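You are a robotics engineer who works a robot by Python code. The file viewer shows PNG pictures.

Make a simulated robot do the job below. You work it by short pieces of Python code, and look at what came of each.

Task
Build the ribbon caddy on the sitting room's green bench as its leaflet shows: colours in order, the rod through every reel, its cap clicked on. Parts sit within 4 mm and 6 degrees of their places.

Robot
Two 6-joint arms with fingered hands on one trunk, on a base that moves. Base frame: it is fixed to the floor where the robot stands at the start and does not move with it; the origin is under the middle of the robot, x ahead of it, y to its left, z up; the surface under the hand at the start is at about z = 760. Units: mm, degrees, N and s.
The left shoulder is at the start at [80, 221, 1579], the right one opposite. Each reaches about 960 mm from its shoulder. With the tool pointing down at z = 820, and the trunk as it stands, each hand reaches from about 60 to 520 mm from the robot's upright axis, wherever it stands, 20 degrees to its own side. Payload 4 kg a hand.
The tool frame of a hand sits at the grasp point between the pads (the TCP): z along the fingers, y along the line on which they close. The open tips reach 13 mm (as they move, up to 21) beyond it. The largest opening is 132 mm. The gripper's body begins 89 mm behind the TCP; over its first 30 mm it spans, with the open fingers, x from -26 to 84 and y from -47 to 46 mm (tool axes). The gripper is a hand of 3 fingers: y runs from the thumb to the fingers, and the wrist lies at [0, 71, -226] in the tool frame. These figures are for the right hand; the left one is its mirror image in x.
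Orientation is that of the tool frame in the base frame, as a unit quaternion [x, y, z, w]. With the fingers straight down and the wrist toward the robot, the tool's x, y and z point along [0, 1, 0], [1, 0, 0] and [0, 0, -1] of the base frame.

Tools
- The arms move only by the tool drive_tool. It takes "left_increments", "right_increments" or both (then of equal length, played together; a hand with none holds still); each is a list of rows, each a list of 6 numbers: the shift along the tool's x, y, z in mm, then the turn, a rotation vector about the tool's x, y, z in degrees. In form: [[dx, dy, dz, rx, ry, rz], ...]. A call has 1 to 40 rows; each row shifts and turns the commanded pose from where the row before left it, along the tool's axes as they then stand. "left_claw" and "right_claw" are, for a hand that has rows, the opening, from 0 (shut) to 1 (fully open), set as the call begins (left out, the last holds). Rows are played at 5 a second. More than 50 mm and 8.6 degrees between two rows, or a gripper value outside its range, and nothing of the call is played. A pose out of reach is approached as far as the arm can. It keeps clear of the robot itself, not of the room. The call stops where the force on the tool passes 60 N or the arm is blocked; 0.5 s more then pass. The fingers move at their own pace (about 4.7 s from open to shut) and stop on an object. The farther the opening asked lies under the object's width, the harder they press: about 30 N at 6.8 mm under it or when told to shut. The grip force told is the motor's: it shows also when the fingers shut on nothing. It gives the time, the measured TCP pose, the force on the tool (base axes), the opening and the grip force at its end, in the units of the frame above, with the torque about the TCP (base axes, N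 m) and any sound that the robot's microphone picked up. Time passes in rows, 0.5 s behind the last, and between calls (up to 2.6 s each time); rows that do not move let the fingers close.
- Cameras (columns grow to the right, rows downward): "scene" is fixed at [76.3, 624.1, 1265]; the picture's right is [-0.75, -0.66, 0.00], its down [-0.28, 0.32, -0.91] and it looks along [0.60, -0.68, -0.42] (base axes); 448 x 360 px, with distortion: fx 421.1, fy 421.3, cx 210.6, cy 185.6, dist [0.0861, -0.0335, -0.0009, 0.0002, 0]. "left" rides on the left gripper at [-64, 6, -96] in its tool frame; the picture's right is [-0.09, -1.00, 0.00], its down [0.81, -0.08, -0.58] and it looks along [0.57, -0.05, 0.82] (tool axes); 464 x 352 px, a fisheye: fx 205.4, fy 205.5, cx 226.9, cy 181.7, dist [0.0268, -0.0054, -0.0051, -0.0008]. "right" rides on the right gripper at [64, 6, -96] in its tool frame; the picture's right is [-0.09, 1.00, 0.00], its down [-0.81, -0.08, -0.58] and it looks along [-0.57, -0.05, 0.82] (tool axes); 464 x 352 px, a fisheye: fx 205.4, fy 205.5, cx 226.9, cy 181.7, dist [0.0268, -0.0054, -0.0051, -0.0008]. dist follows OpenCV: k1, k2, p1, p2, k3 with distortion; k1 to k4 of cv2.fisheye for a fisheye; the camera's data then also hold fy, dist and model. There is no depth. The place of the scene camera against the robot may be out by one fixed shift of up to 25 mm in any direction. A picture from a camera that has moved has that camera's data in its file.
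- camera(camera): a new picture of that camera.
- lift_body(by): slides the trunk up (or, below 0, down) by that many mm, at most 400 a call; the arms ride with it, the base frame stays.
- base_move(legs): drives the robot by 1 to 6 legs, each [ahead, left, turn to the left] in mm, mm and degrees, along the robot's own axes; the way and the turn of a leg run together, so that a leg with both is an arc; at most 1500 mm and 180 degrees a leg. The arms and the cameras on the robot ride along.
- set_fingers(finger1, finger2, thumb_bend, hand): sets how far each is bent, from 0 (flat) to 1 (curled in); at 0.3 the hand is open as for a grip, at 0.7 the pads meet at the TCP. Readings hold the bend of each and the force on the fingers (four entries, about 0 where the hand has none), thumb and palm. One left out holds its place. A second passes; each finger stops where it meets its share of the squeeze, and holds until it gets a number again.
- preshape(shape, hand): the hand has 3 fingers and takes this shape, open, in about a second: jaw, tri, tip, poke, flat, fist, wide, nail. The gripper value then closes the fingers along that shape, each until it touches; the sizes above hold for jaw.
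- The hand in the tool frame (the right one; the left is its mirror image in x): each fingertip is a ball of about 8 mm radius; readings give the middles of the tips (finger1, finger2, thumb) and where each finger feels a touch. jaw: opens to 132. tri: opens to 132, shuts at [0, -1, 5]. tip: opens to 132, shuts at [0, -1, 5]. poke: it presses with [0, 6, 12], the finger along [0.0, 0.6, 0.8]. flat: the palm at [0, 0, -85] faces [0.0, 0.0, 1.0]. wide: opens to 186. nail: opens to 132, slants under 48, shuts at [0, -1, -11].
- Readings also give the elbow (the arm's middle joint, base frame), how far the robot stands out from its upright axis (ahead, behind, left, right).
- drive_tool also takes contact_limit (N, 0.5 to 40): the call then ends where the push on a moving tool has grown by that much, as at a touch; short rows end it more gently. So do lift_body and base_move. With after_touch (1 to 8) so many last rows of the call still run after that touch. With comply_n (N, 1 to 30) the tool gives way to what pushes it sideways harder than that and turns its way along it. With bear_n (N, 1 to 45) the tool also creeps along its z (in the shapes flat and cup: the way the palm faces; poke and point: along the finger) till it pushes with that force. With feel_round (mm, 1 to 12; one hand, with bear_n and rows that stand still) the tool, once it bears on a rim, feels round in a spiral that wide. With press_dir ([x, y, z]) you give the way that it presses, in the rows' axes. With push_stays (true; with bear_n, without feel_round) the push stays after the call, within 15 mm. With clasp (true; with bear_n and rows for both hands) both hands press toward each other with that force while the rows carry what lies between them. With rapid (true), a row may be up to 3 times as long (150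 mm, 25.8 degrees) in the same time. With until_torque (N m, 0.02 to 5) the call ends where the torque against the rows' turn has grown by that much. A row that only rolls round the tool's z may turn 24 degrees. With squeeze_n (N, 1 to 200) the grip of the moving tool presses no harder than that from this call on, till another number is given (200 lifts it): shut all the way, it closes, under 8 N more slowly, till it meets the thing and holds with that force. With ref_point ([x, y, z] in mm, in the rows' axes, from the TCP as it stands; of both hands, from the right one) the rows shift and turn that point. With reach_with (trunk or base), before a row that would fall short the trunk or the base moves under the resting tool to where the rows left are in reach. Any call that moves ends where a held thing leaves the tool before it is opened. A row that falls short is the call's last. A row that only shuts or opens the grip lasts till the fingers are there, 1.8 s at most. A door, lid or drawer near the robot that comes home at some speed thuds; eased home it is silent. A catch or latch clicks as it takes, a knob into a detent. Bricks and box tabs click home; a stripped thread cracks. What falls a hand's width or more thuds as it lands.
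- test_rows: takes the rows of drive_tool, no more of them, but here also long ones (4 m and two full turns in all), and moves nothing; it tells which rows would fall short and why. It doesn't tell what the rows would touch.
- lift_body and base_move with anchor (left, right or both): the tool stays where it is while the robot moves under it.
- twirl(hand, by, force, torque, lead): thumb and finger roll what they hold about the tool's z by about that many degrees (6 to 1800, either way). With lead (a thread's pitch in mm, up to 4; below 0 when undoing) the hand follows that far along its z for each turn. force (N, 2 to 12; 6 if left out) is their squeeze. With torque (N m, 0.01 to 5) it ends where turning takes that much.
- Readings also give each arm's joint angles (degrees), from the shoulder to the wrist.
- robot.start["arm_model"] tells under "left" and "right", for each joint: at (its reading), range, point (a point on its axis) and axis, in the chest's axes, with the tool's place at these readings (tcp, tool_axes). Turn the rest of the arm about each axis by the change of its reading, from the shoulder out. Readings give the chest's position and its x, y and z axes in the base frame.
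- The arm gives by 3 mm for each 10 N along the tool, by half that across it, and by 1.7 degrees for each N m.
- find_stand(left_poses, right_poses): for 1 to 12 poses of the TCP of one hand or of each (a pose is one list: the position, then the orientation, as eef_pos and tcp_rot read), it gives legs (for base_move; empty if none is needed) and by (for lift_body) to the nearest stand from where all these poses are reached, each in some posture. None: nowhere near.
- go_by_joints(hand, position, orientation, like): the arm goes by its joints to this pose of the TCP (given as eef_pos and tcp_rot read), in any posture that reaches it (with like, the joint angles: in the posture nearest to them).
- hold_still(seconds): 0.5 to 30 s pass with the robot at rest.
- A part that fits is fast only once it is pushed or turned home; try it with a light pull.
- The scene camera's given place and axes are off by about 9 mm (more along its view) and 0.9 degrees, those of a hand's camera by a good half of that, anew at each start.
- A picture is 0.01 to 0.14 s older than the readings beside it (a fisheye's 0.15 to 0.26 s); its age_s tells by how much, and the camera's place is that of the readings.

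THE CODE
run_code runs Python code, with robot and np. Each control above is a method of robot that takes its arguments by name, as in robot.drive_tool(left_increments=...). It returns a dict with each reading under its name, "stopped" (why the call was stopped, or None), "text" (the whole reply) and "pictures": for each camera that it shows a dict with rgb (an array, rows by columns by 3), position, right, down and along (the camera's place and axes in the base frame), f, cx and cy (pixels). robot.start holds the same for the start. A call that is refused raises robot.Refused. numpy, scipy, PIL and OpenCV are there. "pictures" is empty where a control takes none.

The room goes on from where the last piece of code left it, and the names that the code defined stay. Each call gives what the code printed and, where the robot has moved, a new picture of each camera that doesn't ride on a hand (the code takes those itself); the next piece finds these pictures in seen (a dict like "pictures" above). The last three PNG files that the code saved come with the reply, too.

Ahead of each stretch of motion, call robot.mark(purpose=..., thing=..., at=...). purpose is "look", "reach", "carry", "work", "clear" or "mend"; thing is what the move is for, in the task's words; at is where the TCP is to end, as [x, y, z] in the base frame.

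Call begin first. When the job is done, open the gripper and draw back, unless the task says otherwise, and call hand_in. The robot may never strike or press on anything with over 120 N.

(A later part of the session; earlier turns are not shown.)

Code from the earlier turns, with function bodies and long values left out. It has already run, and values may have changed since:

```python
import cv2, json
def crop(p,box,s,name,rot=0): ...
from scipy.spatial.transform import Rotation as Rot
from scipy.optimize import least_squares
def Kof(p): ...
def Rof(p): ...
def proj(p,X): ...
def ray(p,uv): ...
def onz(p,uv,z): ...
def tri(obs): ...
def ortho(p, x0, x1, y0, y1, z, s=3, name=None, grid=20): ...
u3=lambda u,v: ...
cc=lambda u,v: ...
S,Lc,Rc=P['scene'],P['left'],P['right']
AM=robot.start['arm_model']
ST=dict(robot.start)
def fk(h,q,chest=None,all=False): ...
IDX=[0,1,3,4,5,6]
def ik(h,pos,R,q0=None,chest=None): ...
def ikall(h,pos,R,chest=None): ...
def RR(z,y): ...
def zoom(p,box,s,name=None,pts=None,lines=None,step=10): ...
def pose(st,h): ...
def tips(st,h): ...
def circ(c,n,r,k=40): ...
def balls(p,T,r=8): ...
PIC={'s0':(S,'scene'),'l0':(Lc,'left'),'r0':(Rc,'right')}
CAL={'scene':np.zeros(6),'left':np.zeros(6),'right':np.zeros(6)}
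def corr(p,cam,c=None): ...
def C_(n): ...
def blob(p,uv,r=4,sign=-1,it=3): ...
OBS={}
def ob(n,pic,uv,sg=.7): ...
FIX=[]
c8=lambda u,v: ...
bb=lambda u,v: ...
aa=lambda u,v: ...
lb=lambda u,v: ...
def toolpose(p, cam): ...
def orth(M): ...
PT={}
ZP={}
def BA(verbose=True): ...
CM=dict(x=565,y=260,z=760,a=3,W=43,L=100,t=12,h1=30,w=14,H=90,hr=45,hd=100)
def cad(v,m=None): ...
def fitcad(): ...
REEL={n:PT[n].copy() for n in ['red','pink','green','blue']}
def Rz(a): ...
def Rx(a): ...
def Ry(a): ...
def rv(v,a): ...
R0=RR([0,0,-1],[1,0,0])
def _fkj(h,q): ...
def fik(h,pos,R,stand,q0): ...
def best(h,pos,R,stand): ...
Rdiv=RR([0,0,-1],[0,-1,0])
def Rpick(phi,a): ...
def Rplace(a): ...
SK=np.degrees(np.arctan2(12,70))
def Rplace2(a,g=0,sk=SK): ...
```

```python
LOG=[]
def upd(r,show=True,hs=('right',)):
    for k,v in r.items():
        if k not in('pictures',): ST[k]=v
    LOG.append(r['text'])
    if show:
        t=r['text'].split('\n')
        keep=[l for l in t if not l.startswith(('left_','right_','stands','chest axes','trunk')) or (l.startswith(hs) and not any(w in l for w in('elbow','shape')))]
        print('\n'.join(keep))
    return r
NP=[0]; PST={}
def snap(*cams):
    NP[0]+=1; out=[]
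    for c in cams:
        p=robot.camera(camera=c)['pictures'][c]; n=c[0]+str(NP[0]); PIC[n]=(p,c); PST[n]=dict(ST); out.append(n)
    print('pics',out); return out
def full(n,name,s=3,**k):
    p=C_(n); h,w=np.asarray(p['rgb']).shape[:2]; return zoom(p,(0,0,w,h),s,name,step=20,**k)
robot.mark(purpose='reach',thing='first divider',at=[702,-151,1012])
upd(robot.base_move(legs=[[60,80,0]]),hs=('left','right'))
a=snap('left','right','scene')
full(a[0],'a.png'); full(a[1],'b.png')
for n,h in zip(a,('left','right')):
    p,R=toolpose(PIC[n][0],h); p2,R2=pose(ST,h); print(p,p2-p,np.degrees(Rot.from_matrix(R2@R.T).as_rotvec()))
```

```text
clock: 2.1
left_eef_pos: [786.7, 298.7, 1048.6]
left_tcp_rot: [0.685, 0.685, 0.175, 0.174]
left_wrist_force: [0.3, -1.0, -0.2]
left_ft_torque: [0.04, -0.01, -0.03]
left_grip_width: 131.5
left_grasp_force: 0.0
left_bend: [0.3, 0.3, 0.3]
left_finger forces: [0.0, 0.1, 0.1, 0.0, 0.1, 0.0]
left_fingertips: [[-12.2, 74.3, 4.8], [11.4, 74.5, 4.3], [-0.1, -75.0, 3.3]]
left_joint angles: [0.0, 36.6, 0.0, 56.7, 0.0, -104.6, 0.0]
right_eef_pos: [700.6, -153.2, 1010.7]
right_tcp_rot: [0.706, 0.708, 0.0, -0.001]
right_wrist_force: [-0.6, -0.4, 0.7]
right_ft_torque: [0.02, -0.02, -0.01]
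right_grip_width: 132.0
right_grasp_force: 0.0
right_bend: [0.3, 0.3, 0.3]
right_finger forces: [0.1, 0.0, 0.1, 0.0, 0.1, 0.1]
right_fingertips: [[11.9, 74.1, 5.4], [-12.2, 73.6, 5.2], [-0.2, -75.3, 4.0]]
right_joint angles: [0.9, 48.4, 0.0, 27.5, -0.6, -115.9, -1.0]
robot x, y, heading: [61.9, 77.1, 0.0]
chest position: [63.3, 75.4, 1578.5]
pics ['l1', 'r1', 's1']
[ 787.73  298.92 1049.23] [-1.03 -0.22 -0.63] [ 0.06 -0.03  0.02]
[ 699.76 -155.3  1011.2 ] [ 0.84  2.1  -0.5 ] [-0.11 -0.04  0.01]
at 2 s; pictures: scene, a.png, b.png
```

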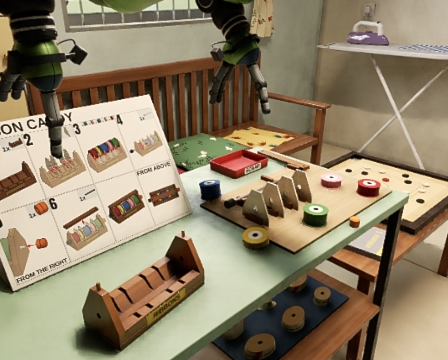

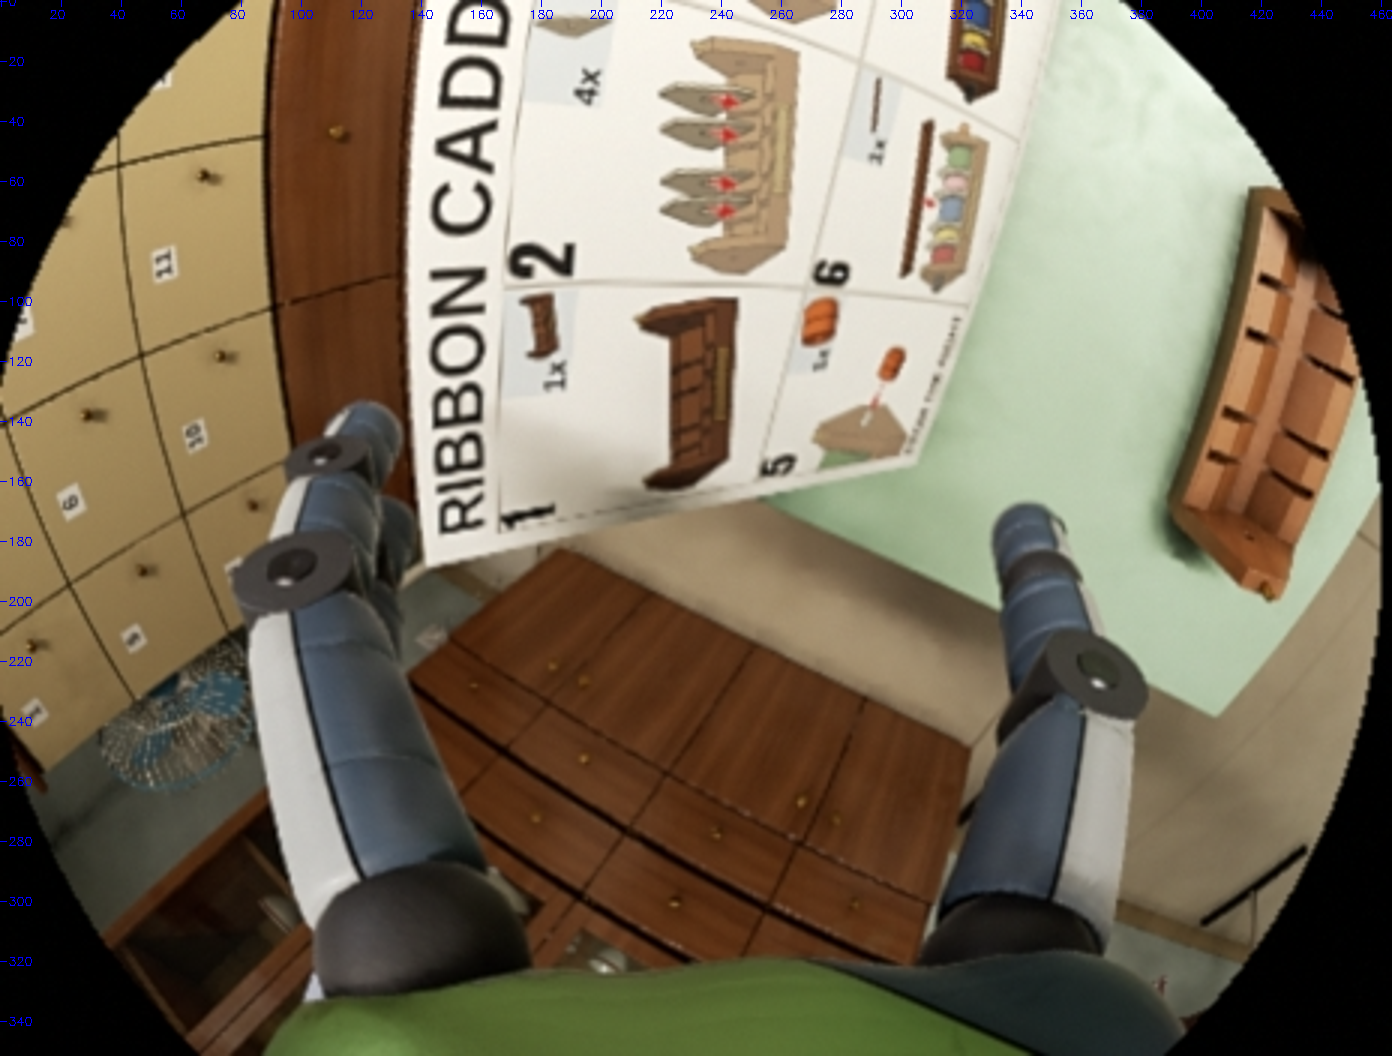

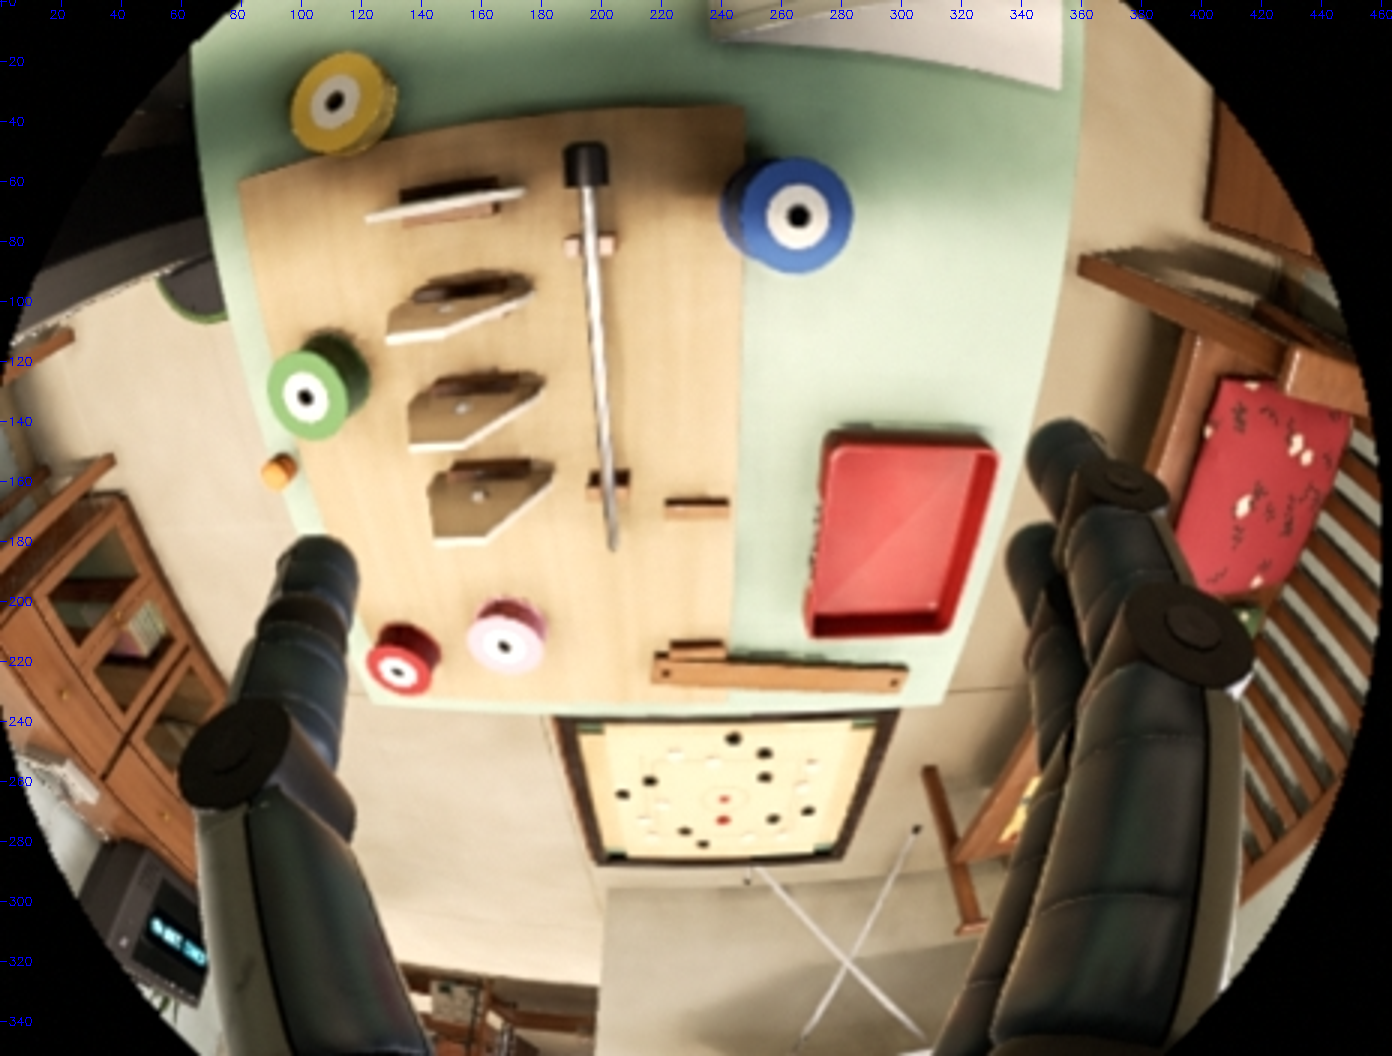

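```python
r1=PIC['r1'][0]; l1=PIC['l1'][0]
for n,uv in [('green',(306,397)),('red',(398,672)),('pink',(504,647)),('blue',(799,216)),('yellow',(335,101))]: ob(n,'r1',blob(r1,u3(*uv),4.5),.3)
ob('yellow','s0',blob(S,cc(391,599),3.5),.4)
ob('hfar','r1',blob(r1,u3(894,683),2.5),.3); ob('hnear','r1',blob(r1,u3(665,673),2.5),.3); ob('hnear','r0',blob(Rc,(248,194),3),.3)
ob('bc','r1',u3(239,183),1); ob('cap','r1',u3(276,474))
ob('bc2','r1',u3(743,106),1); ob('bc2','s0',cc(60,421),1)
for n,a,b,c in [('k1',(771,705),(734,738),(952,213)),('k2',(680,754),(650,780),(1293,243)),('k3',(650,770),(623,794),None),('k4',(802,722),(765,753),None),('k5',(801,749),(765,777),None)]:
    ob(n,'r0',blob(Rc,u3(*a),4),.3); ob(n,'r1',blob(r1,u3(*b),4),.3)
for n,uv in [('lf2',(805,286)),('lf3',(893,363)),('lf4',(917,464)),('lf6',(1019,141)),('s4f',(1261,275)),('s3f',(1247,331)),('s2f',(1224,410)),('s3n',(1352,377)),('s2n',(1327,453)),('s1n',(1312,494))]: ob(n,'l1',u3(*uv),.8)
ob('dowL','l1',u3(1270,595),.8); ob('dowL','s0',c8(223,506))
ob('dh4','r0',(184,115),.5); ob('dh4','r1',u3(480,496),.5); ob('dh4','s0',cc(655,311),.5)
BA()
s0,r0,r1c=C_('s0'),C_('r0'),C_('r1')
DV=dict(W=40,w=14,h1=20,H=76,t=4,hh=36)
def divlines(c,a,R=None):
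    R=Rz(a) if R is None else R; d=DV; L=[]
    for s in (-1,1):
        o=np.array([[-d['W'],0,0],[-d['W'],0,d['h1']],[-d['w'],0,d['H']],[d['w'],0,d['H']],[d['W'],0,d['h1']],[d['W'],0,0],[-d['W'],0,0]],float)+[0,s*d['t']/2,0]
        o=np.concatenate([np.linspace(o[i],o[i+1],6) for i in range(6)])
        L+=[o@R.T+c, circ([0,s*d['t']/2,d['hh']],[0,1,0],5)@R.T+c]
    return L
RK=[PT['dh4']-[0,0,36]+Rz(-4)@[0,55*(3-i),0] for i in range(4)]
L=sum([divlines(c,-4) for c in RK],[])
zoom(s0,(230,160,320,235),12,'a.png',lines=L); zoom(r1c,(110,50,210,190),8,'b.png',lines=L); zoom(r0,(140,0,230,135),8,'c.png',lines=L)
```

```text
scene [-15.74   3.82  33.46   0.31  -0.53  -0.15] +- [3.75 5.09 2.9  0.32 0.22 0.22]
left [-5.31  2.21 -7.37  0.16 -0.13  0.53] +- [1.19 0.8  0.94 0.3  0.32 0.25]
right [ 2.17 -5.27  8.4   0.28 -0.56  0.7 ] +- [1.15 0.85 0.81 0.3  0.37 0.24]
rms 0.9945947480907523
  out s0 blue [ 0.75 -1.01]
  out s0 yellow [ 2.08 -0.17]
  out r0 blue [-0.75  0.51]
  out r1 green [ 0.14 -1.18]
  out r1 blue [ 0.76 -1.16]
  out s0 fix [-2.43  0.51]
  out s0 fix [-3.26  0.21]
green [ 489.82 -167.73  808.42] [1.53 1.47 1.89]
red [ 462.95 -385.4   804.39] [1.66 2.21 2.29]
pink [ 554.9  -366.91  800.85] [1.41 2.07 2.13]
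blue [ 758.17 -116.    808.57] [1.42 1.38 2.27]
cap [ 423.24 -222.46  784.46] [2.01 1.92 2.46]
bc [459.14 -35.61 770.94] [2.22 2.5  2.46]
hfar [ 834.16 -453.04  785.4 ] [2.64 3.69 3.84]
dowR [572.5  166.27 864.6 ] [1.51 1.35 1.94]
s4n [532.66 207.2  798.68] [1.86 1.63 2.25]
s3n [530.67 236.95 798.57] [1.9  1.62 2.25]
s2n [527.42 281.99 797.75] [1.99 1.6  2.27]
s1n [525.45 307.93 797.54] [2.06 1.63 2.3 ]
s4f [608.34 210.76 798.22] [1.74 1.49 2.14]
s3f [606.68 241.51 798.05] [1.77 1.48 2.13]
s2f [604.02 286.54 797.74] [1.85 1.51 2.15]
lf1 [814.97 180.9  889.76] [1.93 1.28 2.25]
lf2 [823.97 278.36 888.47] [1.56 1.24 1.92]
lf3 [788.89 318.65 823.33] [1.8  1.48 2.17]
lf4 [764.48 391.26 770.03] [2.15 1.76 2.45]
lf5 [767.75  78.39 828.55] [1.95 1.9  2.7 ]
lf6 [750.08 185.54 778.78] [1.83 1.57 2.46]
lf7 [ 885.67  166.35 1022.11] [3.17 1.07 1.88]
yellow [540.47 -17.93 787.45] [1.77 1.69 1.74]
hnear [ 661.76 -410.16  793.71] [1.58 3.33 3.93]
bc2 [740.87 -61.72 771.35] [2.03 2.03 3.2 ]
k1 [ 703.84 -890.74  490.85] [ 4.54 20.41 16.95]
k2 [  549.51 -1023.29   474.68] [ 6.28 31.29 22.58]
k3 [  491.95 -1069.31   472.06] [ 8.41 36.73 25.24]
k4 [ 754.33 -960.62  475.37] [ 5.32 23.56 18.4 ]
k5 [  754.01 -1027.67   480.27] [ 5.56 28.   20.07]
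dowL [561.18 348.58 864.76] [2.14 1.56 2.08]
dh4 [ 577.64 -244.47  809.06] [1.35 1.48 1.99]
at 2 s; pictures: a.png, b.png, c.png
```

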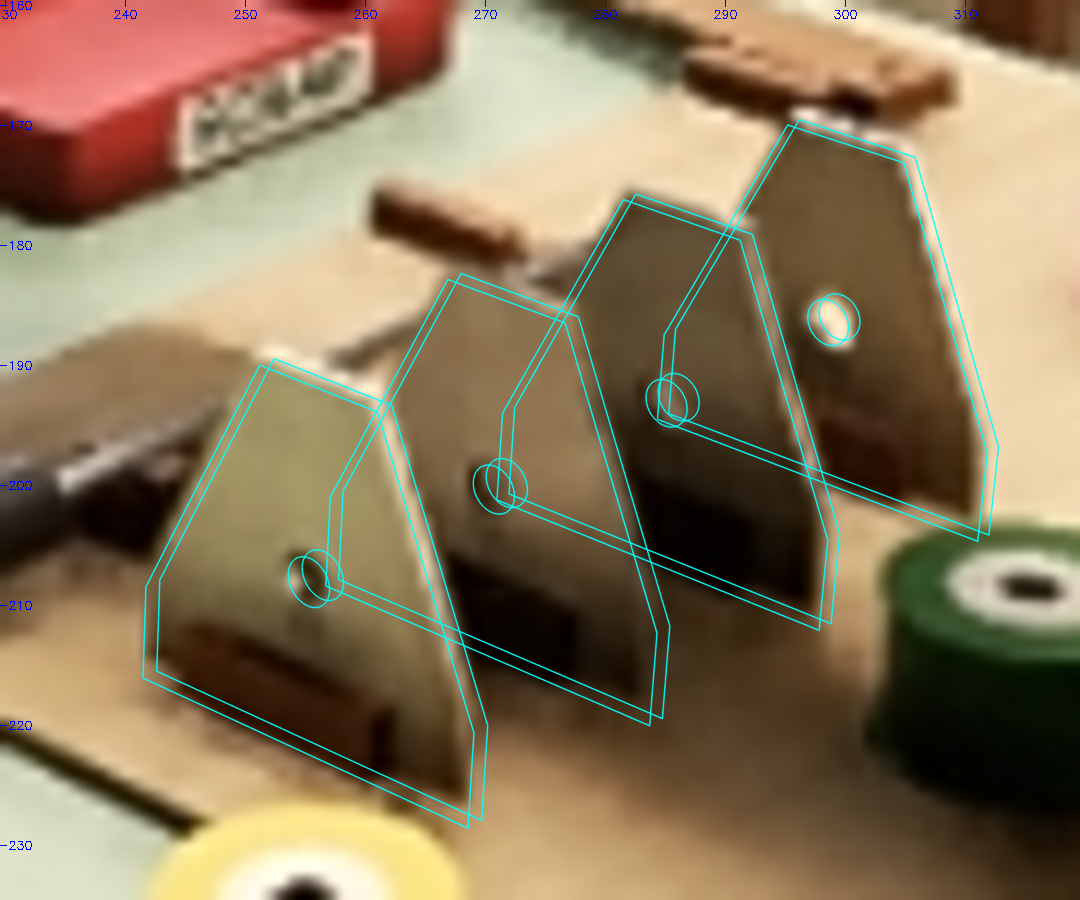

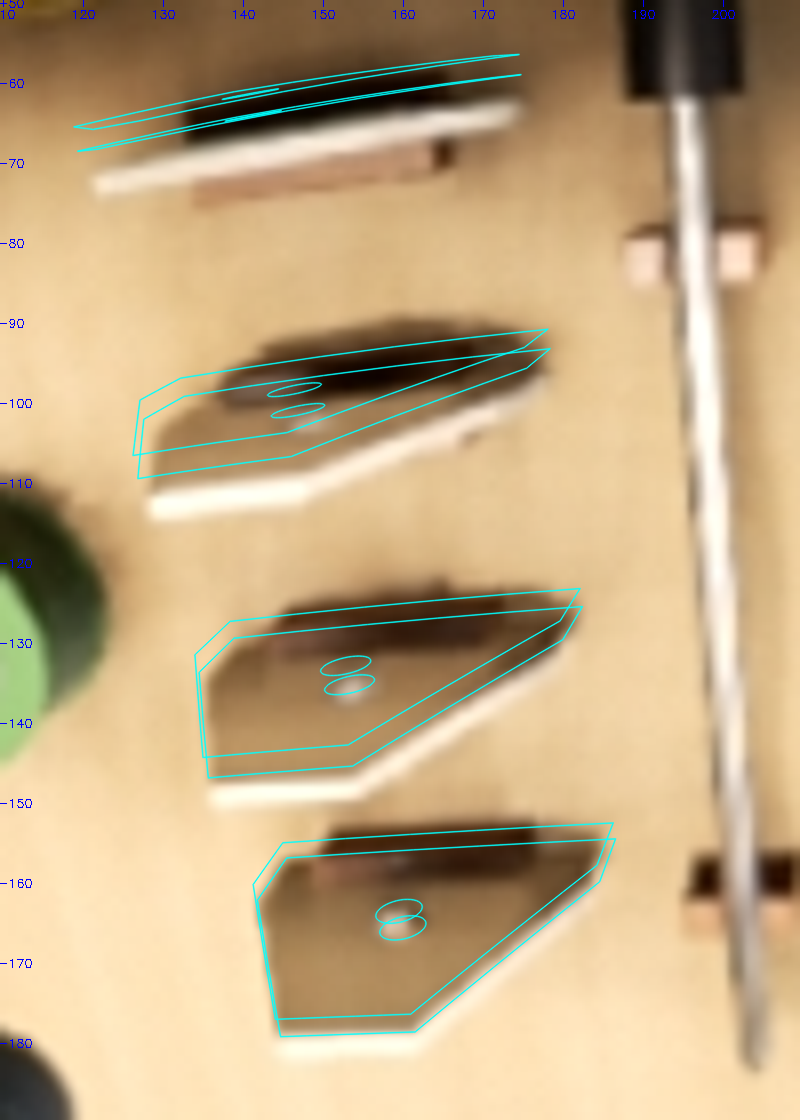

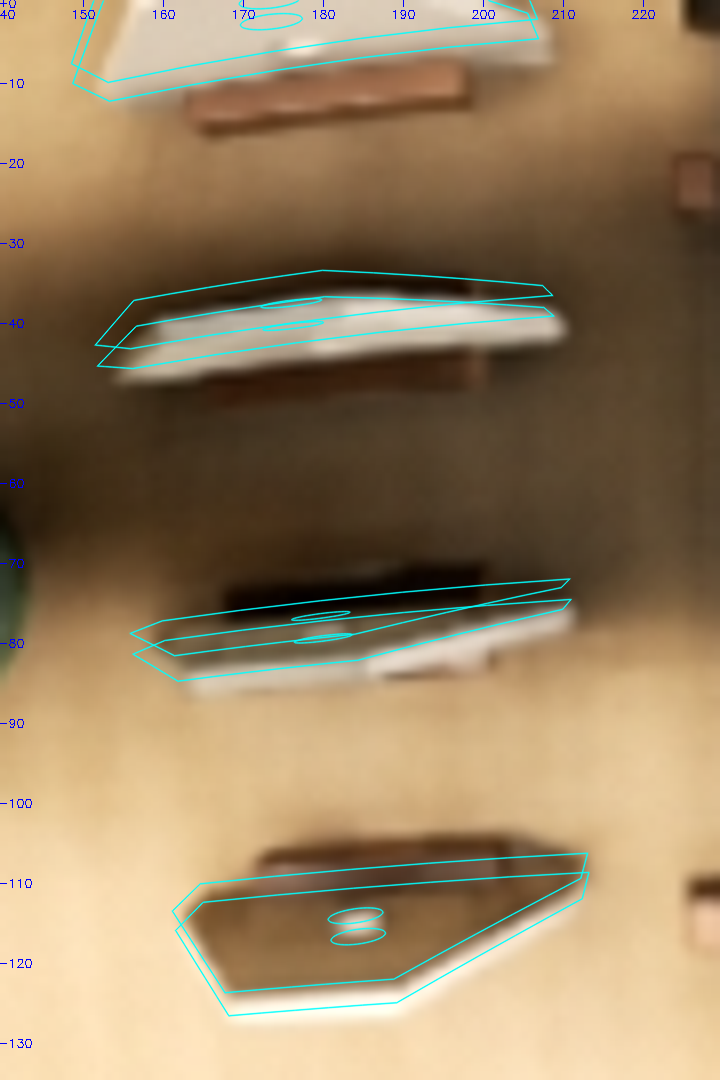

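```python
p=robot.camera(camera='right')['pictures']['right']; print(p['position'],r1['position'],blob(p,u3(306,397),4.5),OBS['green']['r1'])
ADJ={}; STAND={'l0':0,'r0':0}; SOFF={0:np.zeros(3)}; CURST=[1]
def corr2(k,cal=None,adj=None,so=None):
    p,cam=PIC[k]
    c=(CAL[cam] if cal is None else cal)
    if cam=='scene': return corr(p,cam,c)
    q=corr(p,cam,c+(ADJ.get(k,np.zeros(6)) if adj is None else adj))
    so=SOFF.get(STAND.get(k,-1),np.zeros(3)) if so is None else so
    if np.any(so):
        R=cv2.Rodrigues(np.array([0,0,np.radians(so[2])]))[0]; q['position']=R@q['position']+[so[0],so[1],0]
        for a in('right','down','along'): q[a]=R@q[a]
    return q
C_=corr2
def BA(verbose=True):
    names=[n for n in OBS if len(OBS[n])>1]
    for n in names: PT[n]=tri([(C_(k),o[:2]) for k,o in OBS[n].items()])[0]
    cams=['scene','left','right']; by={}
    for i,n in enumerate(names):
        for k,o in OBS[n].items(): by.setdefault(k,[]).append((i,o,n))
    hp=[k for k in by if PIC[k][1]!='scene']; sts=list(SOFF)
    x0=np.concatenate([CAL[c] for c in cams]+[ADJ.get(k,np.zeros(6)) for k in hp]+[SOFF[s] for s in sts]+[PT[n] for n in names])
    o1=18+6*len(hp); o2=o1+3*len(sts); lab=[]
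    arr={k:(np.array([a[0] for a in l]),np.array([a[1] for a in l])) for k,l in by.items()}
    def f(x,L=None):
        c={k:x[6*i:6*i+6] for i,k in enumerate(cams)}; X=x[o2:].reshape(-1,3); r=[]
        ad={k:x[18+6*i:24+6*i] for i,k in enumerate(hp)}; so={s:x[o1+3*i:o1+3*i+3] for i,s in enumerate(sts)}
        for k,l in by.items():
            cp=corr2(k,c[PIC[k][1]],ad.get(k),so.get(STAND.get(k,-1)))
            ii,o=arr[k]; e=proj(cp,X[ii])-o[:,:2]; r.append((e/o[:,2:]).ravel())
            if L is not None: L+= [(k,a[2],ee,a[1][2]) for a,ee in zip(l,e)]
        for j,(k,Xf,uv,sg) in enumerate(FIX):
            if k=='s0': Xf=Rz(so[0][2])@Xf+[so[0][0],so[0][1],0]
            e=proj(corr(PIC[k][0],PIC[k][1],c[PIC[k][1]]),Xf)-uv; r.append(e/sg)
            if L is not None: L.append((k,'fix%d'%j,e,sg))
        for n,(z,sg) in ZP.items():
            if n in names: r.append([(X[names.index(n),2]-z)/sg])
        r+= [c['scene']/[18,18,18,.9,.9,.9],c['left']/[5,5,6,.5,.5,.5],c['right']/[5,5,6,.5,.5,.5]]
        r+= [a/[.7,.7,.7,.08,.08,.08] for a in ad.values()]+[s/[2.5,2.5,.2] for s in so.values()]
        return np.concatenate(r)
    s=least_squares(f,x0,loss='soft_l1',f_scale=2,x_scale='jac',max_nfev=25)
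    for i,k in enumerate(cams): CAL[k]=s.x[6*i:6*i+6]
    for i,k in enumerate(hp): ADJ[k]=s.x[18+6*i:24+6*i]
    for i,k in enumerate(sts): SOFF[k]=s.x[o1+3*i:o1+3*i+3]
    for i,n in enumerate(names): PT[n]=s.x[o2+3*i:o2+3+3*i]
    f(s.x,lab); sd=np.sqrt(np.diag(np.linalg.pinv(s.jac.T@s.jac)))
    for i,k in enumerate(cams): print(k,CAL[k],'+-',sd[6*i:6*i+6])
    print('rms',np.sqrt(np.mean(s.fun**2)),SOFF)
    for k,n,e,sg in lab:
        if np.linalg.norm(e)>2.5*sg: print('  out',k,n,e)
    if verbose:
        for k in hp: print(k,ADJ[k])
        for i,n in enumerate(names): print(n,PT[n],sd[o2+3*i:o2+3+3*i])
BA()
```

```text
[ 705.8  -91.6 1107.4] [ 705.8  -91.6 1107.4] (np.float64(101.39723932468668), np.float64(132.01199927425478)) (np.float64(101.38361389996155), np.float64(132.01548099330694), 0.3)
scene [-3.25 -0.61 15.43 -0.27 -0.88 -0.31] +- [4.55 4.67 3.06 0.29 0.26 0.2 ]
left [-5.65  1.75 -7.88 -0.02 -0.12  0.2 ] +- [1.18 0.88 0.94 0.33 0.32 0.27]
right [ 1.89 -5.11  8.35 -0.12 -0.49  0.21] +- [1.24 0.75 0.79 0.31 0.4  0.23]
rms 0.3861978173752343 {0: array([-2.94, -4.08, -0.06])}
r0 [ 0.1   0.04  0.46  0.02 -0.01 -0.01]
r1 [ 0.04 -0.34 -0.43 -0.02  0.    0.02]
l0 [-0.02  0.25  0.09 -0.03 -0.   -0.01]
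l1 [-0.1  -0.19 -0.16  0.03  0.    0.  ]
green [ 481.15 -175.24  801.32] [1.74 2.03 1.83]
red [ 454.64 -399.75  797.35] [2.06 3.17 2.2 ]
pink [ 548.89 -381.01  792.07] [1.91 3.01 2.18]
blue [ 757.61 -119.77  797.95] [1.41 1.47 1.81]
cap [ 413.24 -231.76  777.42] [2.26 2.68 2.53]
bc [449.57 -40.17 764.38] [2.29 2.66 2.44]
hfar [ 843.   -476.63  767.37] [3.58 5.11 4.47]
dowR [568.06 161.22 857.87] [1.73 1.77 2.1 ]
s4n [527.01 203.1  789.75] [2.05 1.94 2.49]
s3n [525.17 233.87 789.41] [2.07 1.83 2.46]
s2n [521.7  280.17 788.72] [2.17 1.75 2.47]
s1n [519.61 306.81 788.58] [2.25 1.74 2.5 ]
s4f [605.06 207.67 788.67] [1.84 1.68 2.38]
s3f [603.26 239.28 788.64] [1.88 1.64 2.36]
s2f [600.35 285.55 788.53] [1.96 1.61 2.36]
lf1 [817.5  177.74 882.07] [2.18 1.5  2.41]
lf2 [826.67 278.79 881.18] [1.76 1.34 2.12]
lf3 [790.37 320.1  814.35] [1.93 1.52 2.36]
lf4 [765.05 394.87 759.58] [2.3  1.75 2.7 ]
lf5 [769.38  71.77 818.6 ] [2.28 2.2  2.95]
lf6 [751.23 182.61 767.32] [2.01 1.74 2.77]
lf7 [ 891.54  162.76 1018.1 ] [3.35 1.4  1.94]
yellow [534.5  -19.59 781.31] [1.78 1.93 1.74]
hnear [ 659.58 -430.93  778.24] [2.23 4.49 4.38]
bc2 [739.01 -63.33 763.72] [2.04 2.08 3.27]
k1 [ 706.37 -943.07  459.34] [ 6.15 26.16 20.21]
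k2 [  544.04 -1082.03   445.84] [ 8.33 39.21 26.59]
k3 [  483.77 -1129.87   444.5 ] [10.76 45.36 29.4 ]
k4 [  760.49 -1018.22   442.18] [ 7.18 30.14 21.96]
k5 [  760.75 -1090.05   447.4 ] [ 7.54 35.01 23.5 ]
dowL [556.99 348.8  858.26] [2.3  1.62 2.17]
dh4 [ 571.68 -253.86  800.5 ] [1.67 2.12 2.03]
at 2 s; pictures: none, as the robot has not moved
```

```python
for cz in (1500,1440):
  stand=(58,76,0,cz)
  for flip in (0,180):
    for tilt,g in ((0,0),(0,25),(30,0),(30,25),(-20,0)):
        out=[]
        for pos,az in (((660,-70,790),-4),((540,590,803),4),((548,480,803),4),((555,365,803),4)):
            q,m=best('left',pos,Rz(az)@Ry(-g)@Rx(-tilt)@R0@Rz(flip),stand); out.append((q[4:].round().tolist(),round(m)))
        print(cz,flip,tilt,g,out)
stand=(58,76,0,1460)
for pos in ((540,500,920),(600,480,920)):
  for yaw in (-60,-90,-120,-150,90,120,150,180):
    q,m=best('left',pos,Rz(yaw)@R0,stand); print(pos,yaw,q.round(),round(m))
```

```text
1500 0 0 0 [([16.0, -82.0, 21.0], -99), ([-18.0, -88.0, -22.0], -99), ([-12.0, -107.0, -17.0], 8), ([-3.0, -112.0, -5.0], 3)]
1500 0 0 25 [([8.0, -65.0, 29.0], -99), ([-9.0, -89.0, -33.0], 26), ([-6.0, -94.0, -21.0], 21), ([-2.0, -96.0, -6.0], 19)]
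1500 0 30 0 [([33.0, -95.0, 1.0], -99), ([-5.0, -86.0, -46.0], -99), ([2.0, -100.0, -40.0], -99), ([10.0, -105.0, -30.0], 8)]
1500 0 30 25 [([32.0, -53.0, -15.0], -99), ([4.0, -84.0, -61.0], -99), ([9.0, -97.0, -51.0], 18), ([15.0, -99.0, -38.0], 16)]
1500 0 -20 0 [([7.0, -86.0, 37.0], -99), ([-29.0, -96.0, -7.0], 12), ([-22.0, -107.0, -0.0], 8), ([-13.0, -111.0, 12.0], 4)]
1500 180 0 0 [([-64.0, -24.0, 270.0], -99), ([31.0, -48.0, 128.0], 44), ([22.0, -44.0, 145.0], 27), ([6.0, -41.0, 170.0], 2)]
1500 180 0 25 [([-115.0, -38.0, 321.0], -99), ([74.0, -42.0, 88.0], 52), ([72.0, -29.0, 96.0], 59), ([53.0, -10.0, 124.0], 48)]
1500 180 30 0 [([107.0, -4.0, -249.0], -99), ([57.0, -60.0, 112.0], 6), ([52.0, -61.0, 131.0], 41), ([49.0, -53.0, 144.0], 28)]
1500 180 30 25 [([-170.0, -27.0, 22.0], -99), ([83.0, -68.0, 79.0], -2), ([81.0, -63.0, 98.0], 40), ([84.0, -49.0, 103.0], 54)]
1500 180 -20 0 [([-58.0, -44.0, 253.0], -99), ([8.0, -33.0, 140.0], 32), ([-12.0, -35.0, 167.0], 5), ([-30.0, -42.0, -165.0], 7)]
1440 0 0 0 [([17.0, -78.0, 19.0], -99), ([-19.0, -112.0, -30.0], 3), ([-13.0, -121.0, -20.0], -6), ([-4.0, -125.0, -6.0], -10)]
1440 0 0 25 [([8.0, -70.0, 29.0], -99), ([-9.0, -100.0, -35.0], 15), ([-6.0, -105.0, -22.0], 10), ([-2.0, -106.0, -6.0], 9)]
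1440 0 30 0 [([34.0, -83.0, -7.0], -99), ([-5.0, -93.0, -46.0], -99), ([2.0, -115.0, -40.0], 0), ([12.0, -124.0, -26.0], -9)]
1440 0 30 25 [([30.0, -69.0, -8.0], -99), ([4.0, -102.0, -60.0], 13), ([9.0, -110.0, -49.0], 5), ([15.0, -110.0, -35.0], 5)]
1440 0 -20 0 [([8.0, -100.0, 39.0], -99), ([-31.0, -111.0, -16.0], 4), ([-24.0, -119.0, -6.0], -4), ([-15.0, -124.0, 8.0], -9)]
1440 180 0 0 [([-37.0, -38.0, -121.0], 9), ([27.0, -58.0, 134.0], 38), ([19.0, -54.0, 150.0], 22), ([5.0, -51.0, 172.0], 0)]
1440 180 0 25 [([-76.0, -37.0, -88.0], 28), ([63.0, -46.0, 103.0], 57), ([56.0, -34.0, 114.0], 55), ([26.0, -18.0, 151.0], 21)]
1440 180 30 0 [([11.0, -24.0, -152.0], 20), ([50.0, -72.0, 129.0], 37), ([48.0, -69.0, 141.0], 31), ([44.0, -61.0, 153.0], 19)]
1440 180 30 25 [([-106.0, -5.0, -44.0], 37), ([75.0, -73.0, 104.0], 38), ([75.0, -65.0, 112.0], 50), ([75.0, -51.0, 117.0], 55)]
1440 180 -20 0 [([-54.0, -48.0, 247.0], -99), ([6.0, -44.0, 142.0], 30), ([-10.0, -45.0, 164.0], 8), ([-25.0, -51.0, -172.0], 0)]
(540, 500, 920) -60 [  18.   12.    0.   91.  -41. -108.  -90.] 7
(540, 500, 920) -90 [  18.    7.    0.   98.  -38.  -90. -114.] 25
(540, 500, 920) -120 [  21.    2.    0.  104.  -25.  -74. -141.] 31
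(540, 500, 920) -150 [  26.    0.    0.  106.   -3.  -66. -176.] -4
(540, 500, 920) 90 [  34.   16.    0.   85.   38. -121.   70.] -6
(540, 500, 920) 120 [  36.   11.    0.   93.   41. -104.   95.] 11
(540, 500, 920) 150 [ 35.   6.   0. 100.  36. -87. 119.] 28
(540, 500, 920) 180 [ 32.   1.   0. 105.  21. -72. 148.] 24
(600, 480, 920) -60 [  14.   20.    0.   80.  -41. -108.  -84.] 7
(600, 480, 920) -90 [  14.   15.    0.   88.  -39.  -91. -109.] 24
(600, 480, 920) -120 [  16.   10.    0.   94.  -28.  -75. -136.] 36
(600, 480, 920) -150 [  20.    7.    0.   98.   -7.  -66. -170.] 2
(600, 480, 920) 90 [  29.   23.    0.   76.   38. -115.   73.] 0
(600, 480, 920) 120 [ 30.  17.   0.  84.  40. -99.  98.] 16
(600, 480, 920) 150 [ 29.  12.   0.  92.  34. -82. 123.] 33
(600, 480, 920) 180 [ 25.   8.   0.  97.  17. -69. 154.] 18
at 2 s; pictures: none, as the robot has not moved
```

```python
print('cabinet foot',onz(C_('l1'),[u3(560,548),u3(970,748)],0))
def cur(h):
    p,R=toolpose(robot.camera(camera=h)['pictures'][h],h); return p,orth(R)
def stand():
    c=ST['chest position']; return (c[0]-7,c[1],ST['robot x, y, heading'][2],c[2])
def logR(R): return Rot.from_matrix(R).as_rotvec()
def expR(v): return Rot.from_rotvec(v).as_matrix()
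def path(wps,v=40,w=7.5,blend=25,n=None,ease=True):
    # wps: list of (p,R), the first is the start; corners rounded over about `blend` mm
    D=[max(np.linalg.norm(np.asarray(b[0])-a[0]),np.degrees(np.linalg.norm(logR(a[1].T@b[1])))*v/w,1e-3) for a,b in zip(wps[:-1],wps[1:])]
    cum=np.r_[0,np.cumsum(D)]
    def lin(s):
        i=int(np.clip(np.searchsorted(cum,s,side='right')-1,0,len(D)-1)); t=(s-cum[i])/D[i]; a,b=wps[i],wps[i+1]
        return np.asarray(a[0])*(1-t)+np.asarray(b[0])*t, a[1]@expR(t*logR(a[1].T@b[1]))
    mix=lambda a,b,t:(a[0]*(1-t)+b[0]*t,a[1]@expR(t*logR(a[1].T@b[1])))
    def at(s):
        for i in range(1,len(D)):
            b=min(blend,D[i-1]/2,D[i]/2)
            if abs(s-cum[i])<b:
                t=(s-cum[i]+b)/(2*b); A,B,Cc=lin(cum[i]-b),lin(cum[i]),lin(cum[i]+b); return mix(mix(A,B,t),mix(B,Cc,t),t)
        return lin(s)
    def wts(n):
        k=np.arange(n); return np.minimum(1,np.minimum(k+1,n-k)/2.6) if ease else np.ones(n)
    if n is None:
        n=1
        while cum[-1]*wts(n).max()/wts(n).sum()>v: n+=1
    ss=np.cumsum(wts(n))/wts(n).sum()*cum[-1]
    return [at(s) for s in ss]
def torows(p0,ps):
    rows=[]; a=p0
    for b in ps:
        rows.append([float(x) for x in np.r_[a[1].T@(b[0]-a[0]),np.degrees(logR(a[1].T@b[1]))]]); a=b
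    return rows
def plan(h,wps,start=None,**k):
    p0=cur(h) if start is None else start
    ps=path([p0]+[(np.asarray(p,float),R) for p,R in wps],**k); return torows(p0,ps),ps
def margins(h,ps,st=None):
    q=np.array(ST[h+'_joint angles']); out=[]
    for p,R in ps:
        q,m=fik(h,p,R,stand() if st is None else st,q); out.append(round(m))
    return out,q.round()
def fitpts(obs,x0,fixed={}):
    ks=list(x0); cp={k:C_(k) for k,_,_ in obs}
    f=lambda x:np.concatenate([proj(cp[k],g({**fixed,**dict(zip(ks,x))}))-uv for k,uv,g in obs])
    s=least_squares(f,[x0[k] for k in ks],loss='soft_l1'); m=dict(zip(ks,s.x)); print({k:round(float(v),1) for k,v in m.items()},'rms',np.sqrt(np.mean(s.fun**2)).round(2)); return m
Z=lambda box,s:(lambda u,v:(box[0]+(u+.5)/s-.5,box[1]+(v+.5)/s-.5))
zs=Z((230,160),12); z1=Z((110,50),8); z0=Z((140,0),8)
def dp(i,sx,k,zk,sy=0): return lambda m:np.array([m['x'],m['y'],m['z']])+Rz(m['a'])@[sx*m[k],-i*m['d']+2*sy,m[zk] if zk else 0]
obs=[('s0',zs(271,349),dp(0,1,'w','H')),('s0',zs(388,391),dp(0,-1,'w','H')),('s0',zs(460,808),dp(0,-1,'W',None,1)),('s0',zs(150,660),dp(0,1,'W',None,1)),('s0',zs(312,575),dp(0,0,'w','hh')),
('s0',zs(798,108),dp(3,1,'w','H')),('s0',zs(905,143),dp(3,-1,'w','H')),('s0',zs(972,522),dp(3,-1,'W',None,1)),('s0',zs(833,322),dp(3,0,'w','hh')),
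('r1',z1(277,1045),dp(3,-1,'w','H')),('r1',z1(415,1040),dp(3,1,'w','H')),('r1',z1(596,868),dp(3,1,'W','h1')),('r1',z1(208,796),dp(2,-1,'w','H')),('r1',z1(358,788),dp(2,1,'w','H')),('r1',z1(148,508),dp(1,-1,'w','H')),('r1',z1(312,489),dp(1,1,'w','H')),('r1',z1(93,187),dp(0,-1,'w','H')),('r1',z1(522,110),dp(0,1,'W','h1')),('r1',z1(549,385),dp(1,1,'W','h1')),
('r0',z0(225,1011),dp(3,-1,'w','H')),('r0',z0(400,1002),dp(3,1,'w','H')),('r0',z0(584,882),dp(3,1,'W','h1')),('r0',z0(566,326),dp(1,1,'W','h1')),('r0',z0(116,372),dp(1,-1,'W','h1')),('r0',z0(300,47),dp(0,0,'W','hh')),('r0',z0(358,924),dp(3,0,'W','hh'))]
RKm=fitpts(obs,dict(x=583,y=-90,z=765,a=-4,d=55,W=39,w=14,H=78,hh=35,h1=15))
DV.update({k:RKm[k] for k in('W','w','H','hh','h1')})
rack=lambda i:np.array([RKm['x'],RKm['y'],RKm['z']])+Rz(RKm['a'])@[0,-i*RKm['d'],0]
fitcad()
pl,Rl=cur('left'); sh=np.array([137,297,0])
tl=(sh+Rz(22)@(pl-sh),Rz(22)@Rl); tr=(np.r_[rack(0)[:2],1015],Rz(RKm['a'])@Rdiv)
rr,ps=plan('right',[tr]); rl,psl=plan('left',[tl],n=len(rr))
print(len(rr),margins('right',ps),margins('left',psl),tl[0])
print(robot.test_rows(left_increments=rl,right_increments=rr)['text'])
```

```text
cabinet foot [[1670.34 1286.64    0.  ]
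 [ 420.76 1386.78    0.  ]]
{'x': 586.3, 'y': -91.2, 'z': 766.5, 'a': -4.9, 'd': 54.8, 'W': 40.8, 'w': 14.8, 'H': 77.4, 'hh': 33.0, 'h1': 10.1} rms 0.46
{'x': 562.0, 'y': 255.0, 'z': 757.9, 'a': 3.9, 'W': 43.6, 'L': 100.4, 't': 12.0, 'h1': 31.8, 'w': 14.4, 'H': 87.9, 'hr': 44.3, 'hd': 100.7} 0.3061436781540934
15 ([1, -3, -5, -6, -7, -6, -5, -3, 0, 3, 6, 10, 14, 17, 19], array([  2.,   9.,   0.,  91.,  40., -96.,  99.])) ([11, 11, 11, 10, 10, 10, 10, 10, 10, 10, 10, 11, 11, 11, 12], array([  22.,   38.,    0.,   54.,   -0., -103.,   -0.])) [ 739.62  542.55 1049.23]
right hand would fall short: row 2, 3, 4, 5, 6, 7, 8, 9, 10, 11, 12, 13, 14 (row 2: joint 5 at its end (1 is at the shoulder); short by 9.0 mm and 6.0 degrees; another posture of the arm reaches the last pose; with reach_with the robot looks for a place from which the rows are in reach)
left fingertips at the last pose, as now bent (base frame): [[805.0, 558.0, 1080.0], [796.0, 580.0, 1080.0], [679.0, 520.0, 1010.0]]
right fingertips at the last pose, as now bent (base frame): [[591.0, -162.0, 1012.0], [567.0, -160.0, 1012.0], [592.0, -12.0, 1012.0]]
at 2 s; pictures: scene
```

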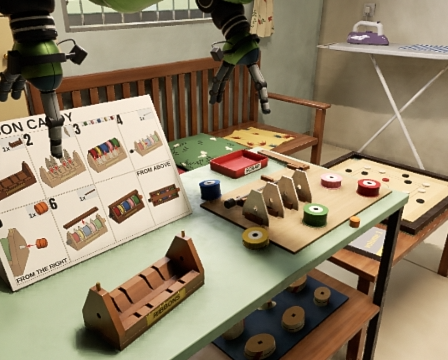

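```python
def wfk(h,q,st=None):
    st=stand() if st is None else st; p,R,_,_=_fkj(h,q); Cm=Rz(st[2]); return Cm@p+np.array([st[0],st[1],st[3]])+Cm@[7,0,0],orth(Cm@R)
def jway(h,a,b,k=8,q0=None):
    qa,_=fik(h,a[0],a[1],stand(),ST[h+'_joint angles'] if q0 is None else q0); q=qa
    for p,R in path([a,b]): q,_=fik(h,p,R,stand(),q)
    return [wfk(h,qa+(q-qa)*t) for t in np.linspace(0,1,k+1)[1:-1]]+[b]
for cz in (1480,1460): print(cz,[round(best('right',p,R,(56,75,0,cz))[1]) for p,R in [(rack(3)+[0,0,170],Rz(-5)@Rdiv),(rack(0)+[0,0,170],Rz(-5)@Rdiv),(cad([0,55,85]),Rz(4)@Rdiv),(cad([0,-100,185]),Rz(4)@Rdiv)]])
rr,ps=plan('right',jway('right',cur('right'),tr)); rl,psl=plan('left',[tl],n=len(rr))
print(len(rr),margins('right',ps),[p.round() for p,R in ps[::3]])
t=robot.test_rows(left_increments=rl,right_increments=rr)['text']; print(t)
if 'would fall short' not in t:
    robot.mark(purpose='reach',thing='first divider',at=[586,-91,915])
    upd(robot.drive_tool(left_increments=rl,right_increments=rr,right_claw=0.22),hs=('left','right'))
    a=snap('right'); full(a[0],'a.png')
    upd(robot.lift_body(by=-100))
    a=snap('right','scene'); L=sum([divlines(rack(i),RKm['a']) for i in range(4)],[])
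    full(a[0],'b.png',lines=L+balls(C_(a[0]),tips(ST,'right')));  zoom(C_(a[1]),(190,80,330,235),7,'c.png',lines=balls(C_(a[1]),tips(ST,'right')))
    print(cur('right'))
```

```text
1480 [4, 16, 20, 31]
1460 [2, 14, 28, 28]
15 ([4, 5, 6, 7, 8, 9, 10, 12, 13, 14, 15, 16, 17, 18, 19], array([  2.,   9.,   0.,  91.,  40., -96.,  99.])) [array([ 702., -155., 1008.]), array([ 710., -155.,  988.]), array([ 698., -150.,  980.]), array([ 663., -135.,  984.]), array([ 610., -106., 1003.])]
every row is in reach
left fingertips at the last pose, as now bent (base frame): [[805.0, 558.0, 1080.0], [796.0, 580.0, 1080.0], [679.0, 520.0, 1010.0]]
right fingertips at the last pose, as now bent (base frame): [[591.0, -162.0, 1012.0], [567.0, -160.0, 1012.0], [592.0, -13.0, 1012.0]]
clock: 6.5
left_eef_pos: [737.5, 541.9, 1047.0]
left_tcp_rot: [0.542, 0.804, 0.202, 0.138]
left_wrist_force: [0.1, 0.0, -0.9]
left_ft_torque: [-0.01, 0.01, -0.02]
left_grip_width: 131.5
left_grasp_force: 0.1
left_bend: [0.3, 0.3, 0.3]
left_finger forces: [0.0, 0.0, 0.0, 0.0, 0.0, 0.0]
left_fingertips: [[-12.2, 74.3, 4.8], [11.4, 74.5, 4.3], [-0.1, -75.0, 3.3]]
left_joint angles: [22.2, 36.4, 0.0, 57.0, 0.1, -104.9, -0.2]
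right_eef_pos: [584.3, -85.9, 1016.6]
right_tcp_rot: [0.999, -0.044, 0.001, 0.001]
right_wrist_force: [0.3, -0.5, 0.3]
right_ft_torque: [0.0, 0.02, 0.01]
right_grip_width: 30.5
right_grasp_force: 0.1
right_bend: [0.62, 0.62, 0.61]
right_finger forces: [0.0, 0.1, 0.0, 0.1, 0.1, 0.0]
right_fingertips: [[12.1, 21.6, 4.6], [-12.0, 22.1, 5.1], [0.5, -23.8, 4.4]]
right_joint angles: [2.2, 8.3, 0.0, 93.2, 40.2, -96.7, 99.4]
left joints allow a turn about the tool's z of: [170.0, -170.0]
right joints allow a turn about the tool's z of: [70.0, -30.0]
robot x, y, heading: [62.0, 77.3, 0.0]
chest position: [63.8, 79.3, 1579.6]
pics ['r2']
clock: 8.5
right_eef_pos: [584.0, -87.8, 915.8]
right_tcp_rot: [0.999, -0.044, 0.001, 0.001]
right_wrist_force: [-0.6, -0.1, 0.3]
right_ft_torque: [0.03, 0.01, 0.0]
right_grip_width: 30.5
right_grasp_force: 0.0
right_bend: [0.62, 0.62, 0.61]
right_finger forces: [0.0, 0.0, 0.0, 0.0, 0.0, 0.1]
right_fingertips: [[12.1, 21.6, 4.6], [-12.0, 22.1, 5.1], [0.5, -23.8, 4.4]]
right_joint angles: [2.2, 8.3, 0.0, 93.2, 40.2, -96.7, 99.4]
robot x, y, heading: [62.0, 77.3, 0.0]
chest position: [62.4, 80.3, 1478.4]
pics ['r3', 's3']
(array([583.17, -87.21, 917.11]), array([[ 1.  , -0.09,  0.  ],
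       [-0.09, -1.  , -0.  ],
       [ 0.  ,  0.  , -1.  ]]))
at 8 s; pictures: scene, a.png, b.png, c.png
```

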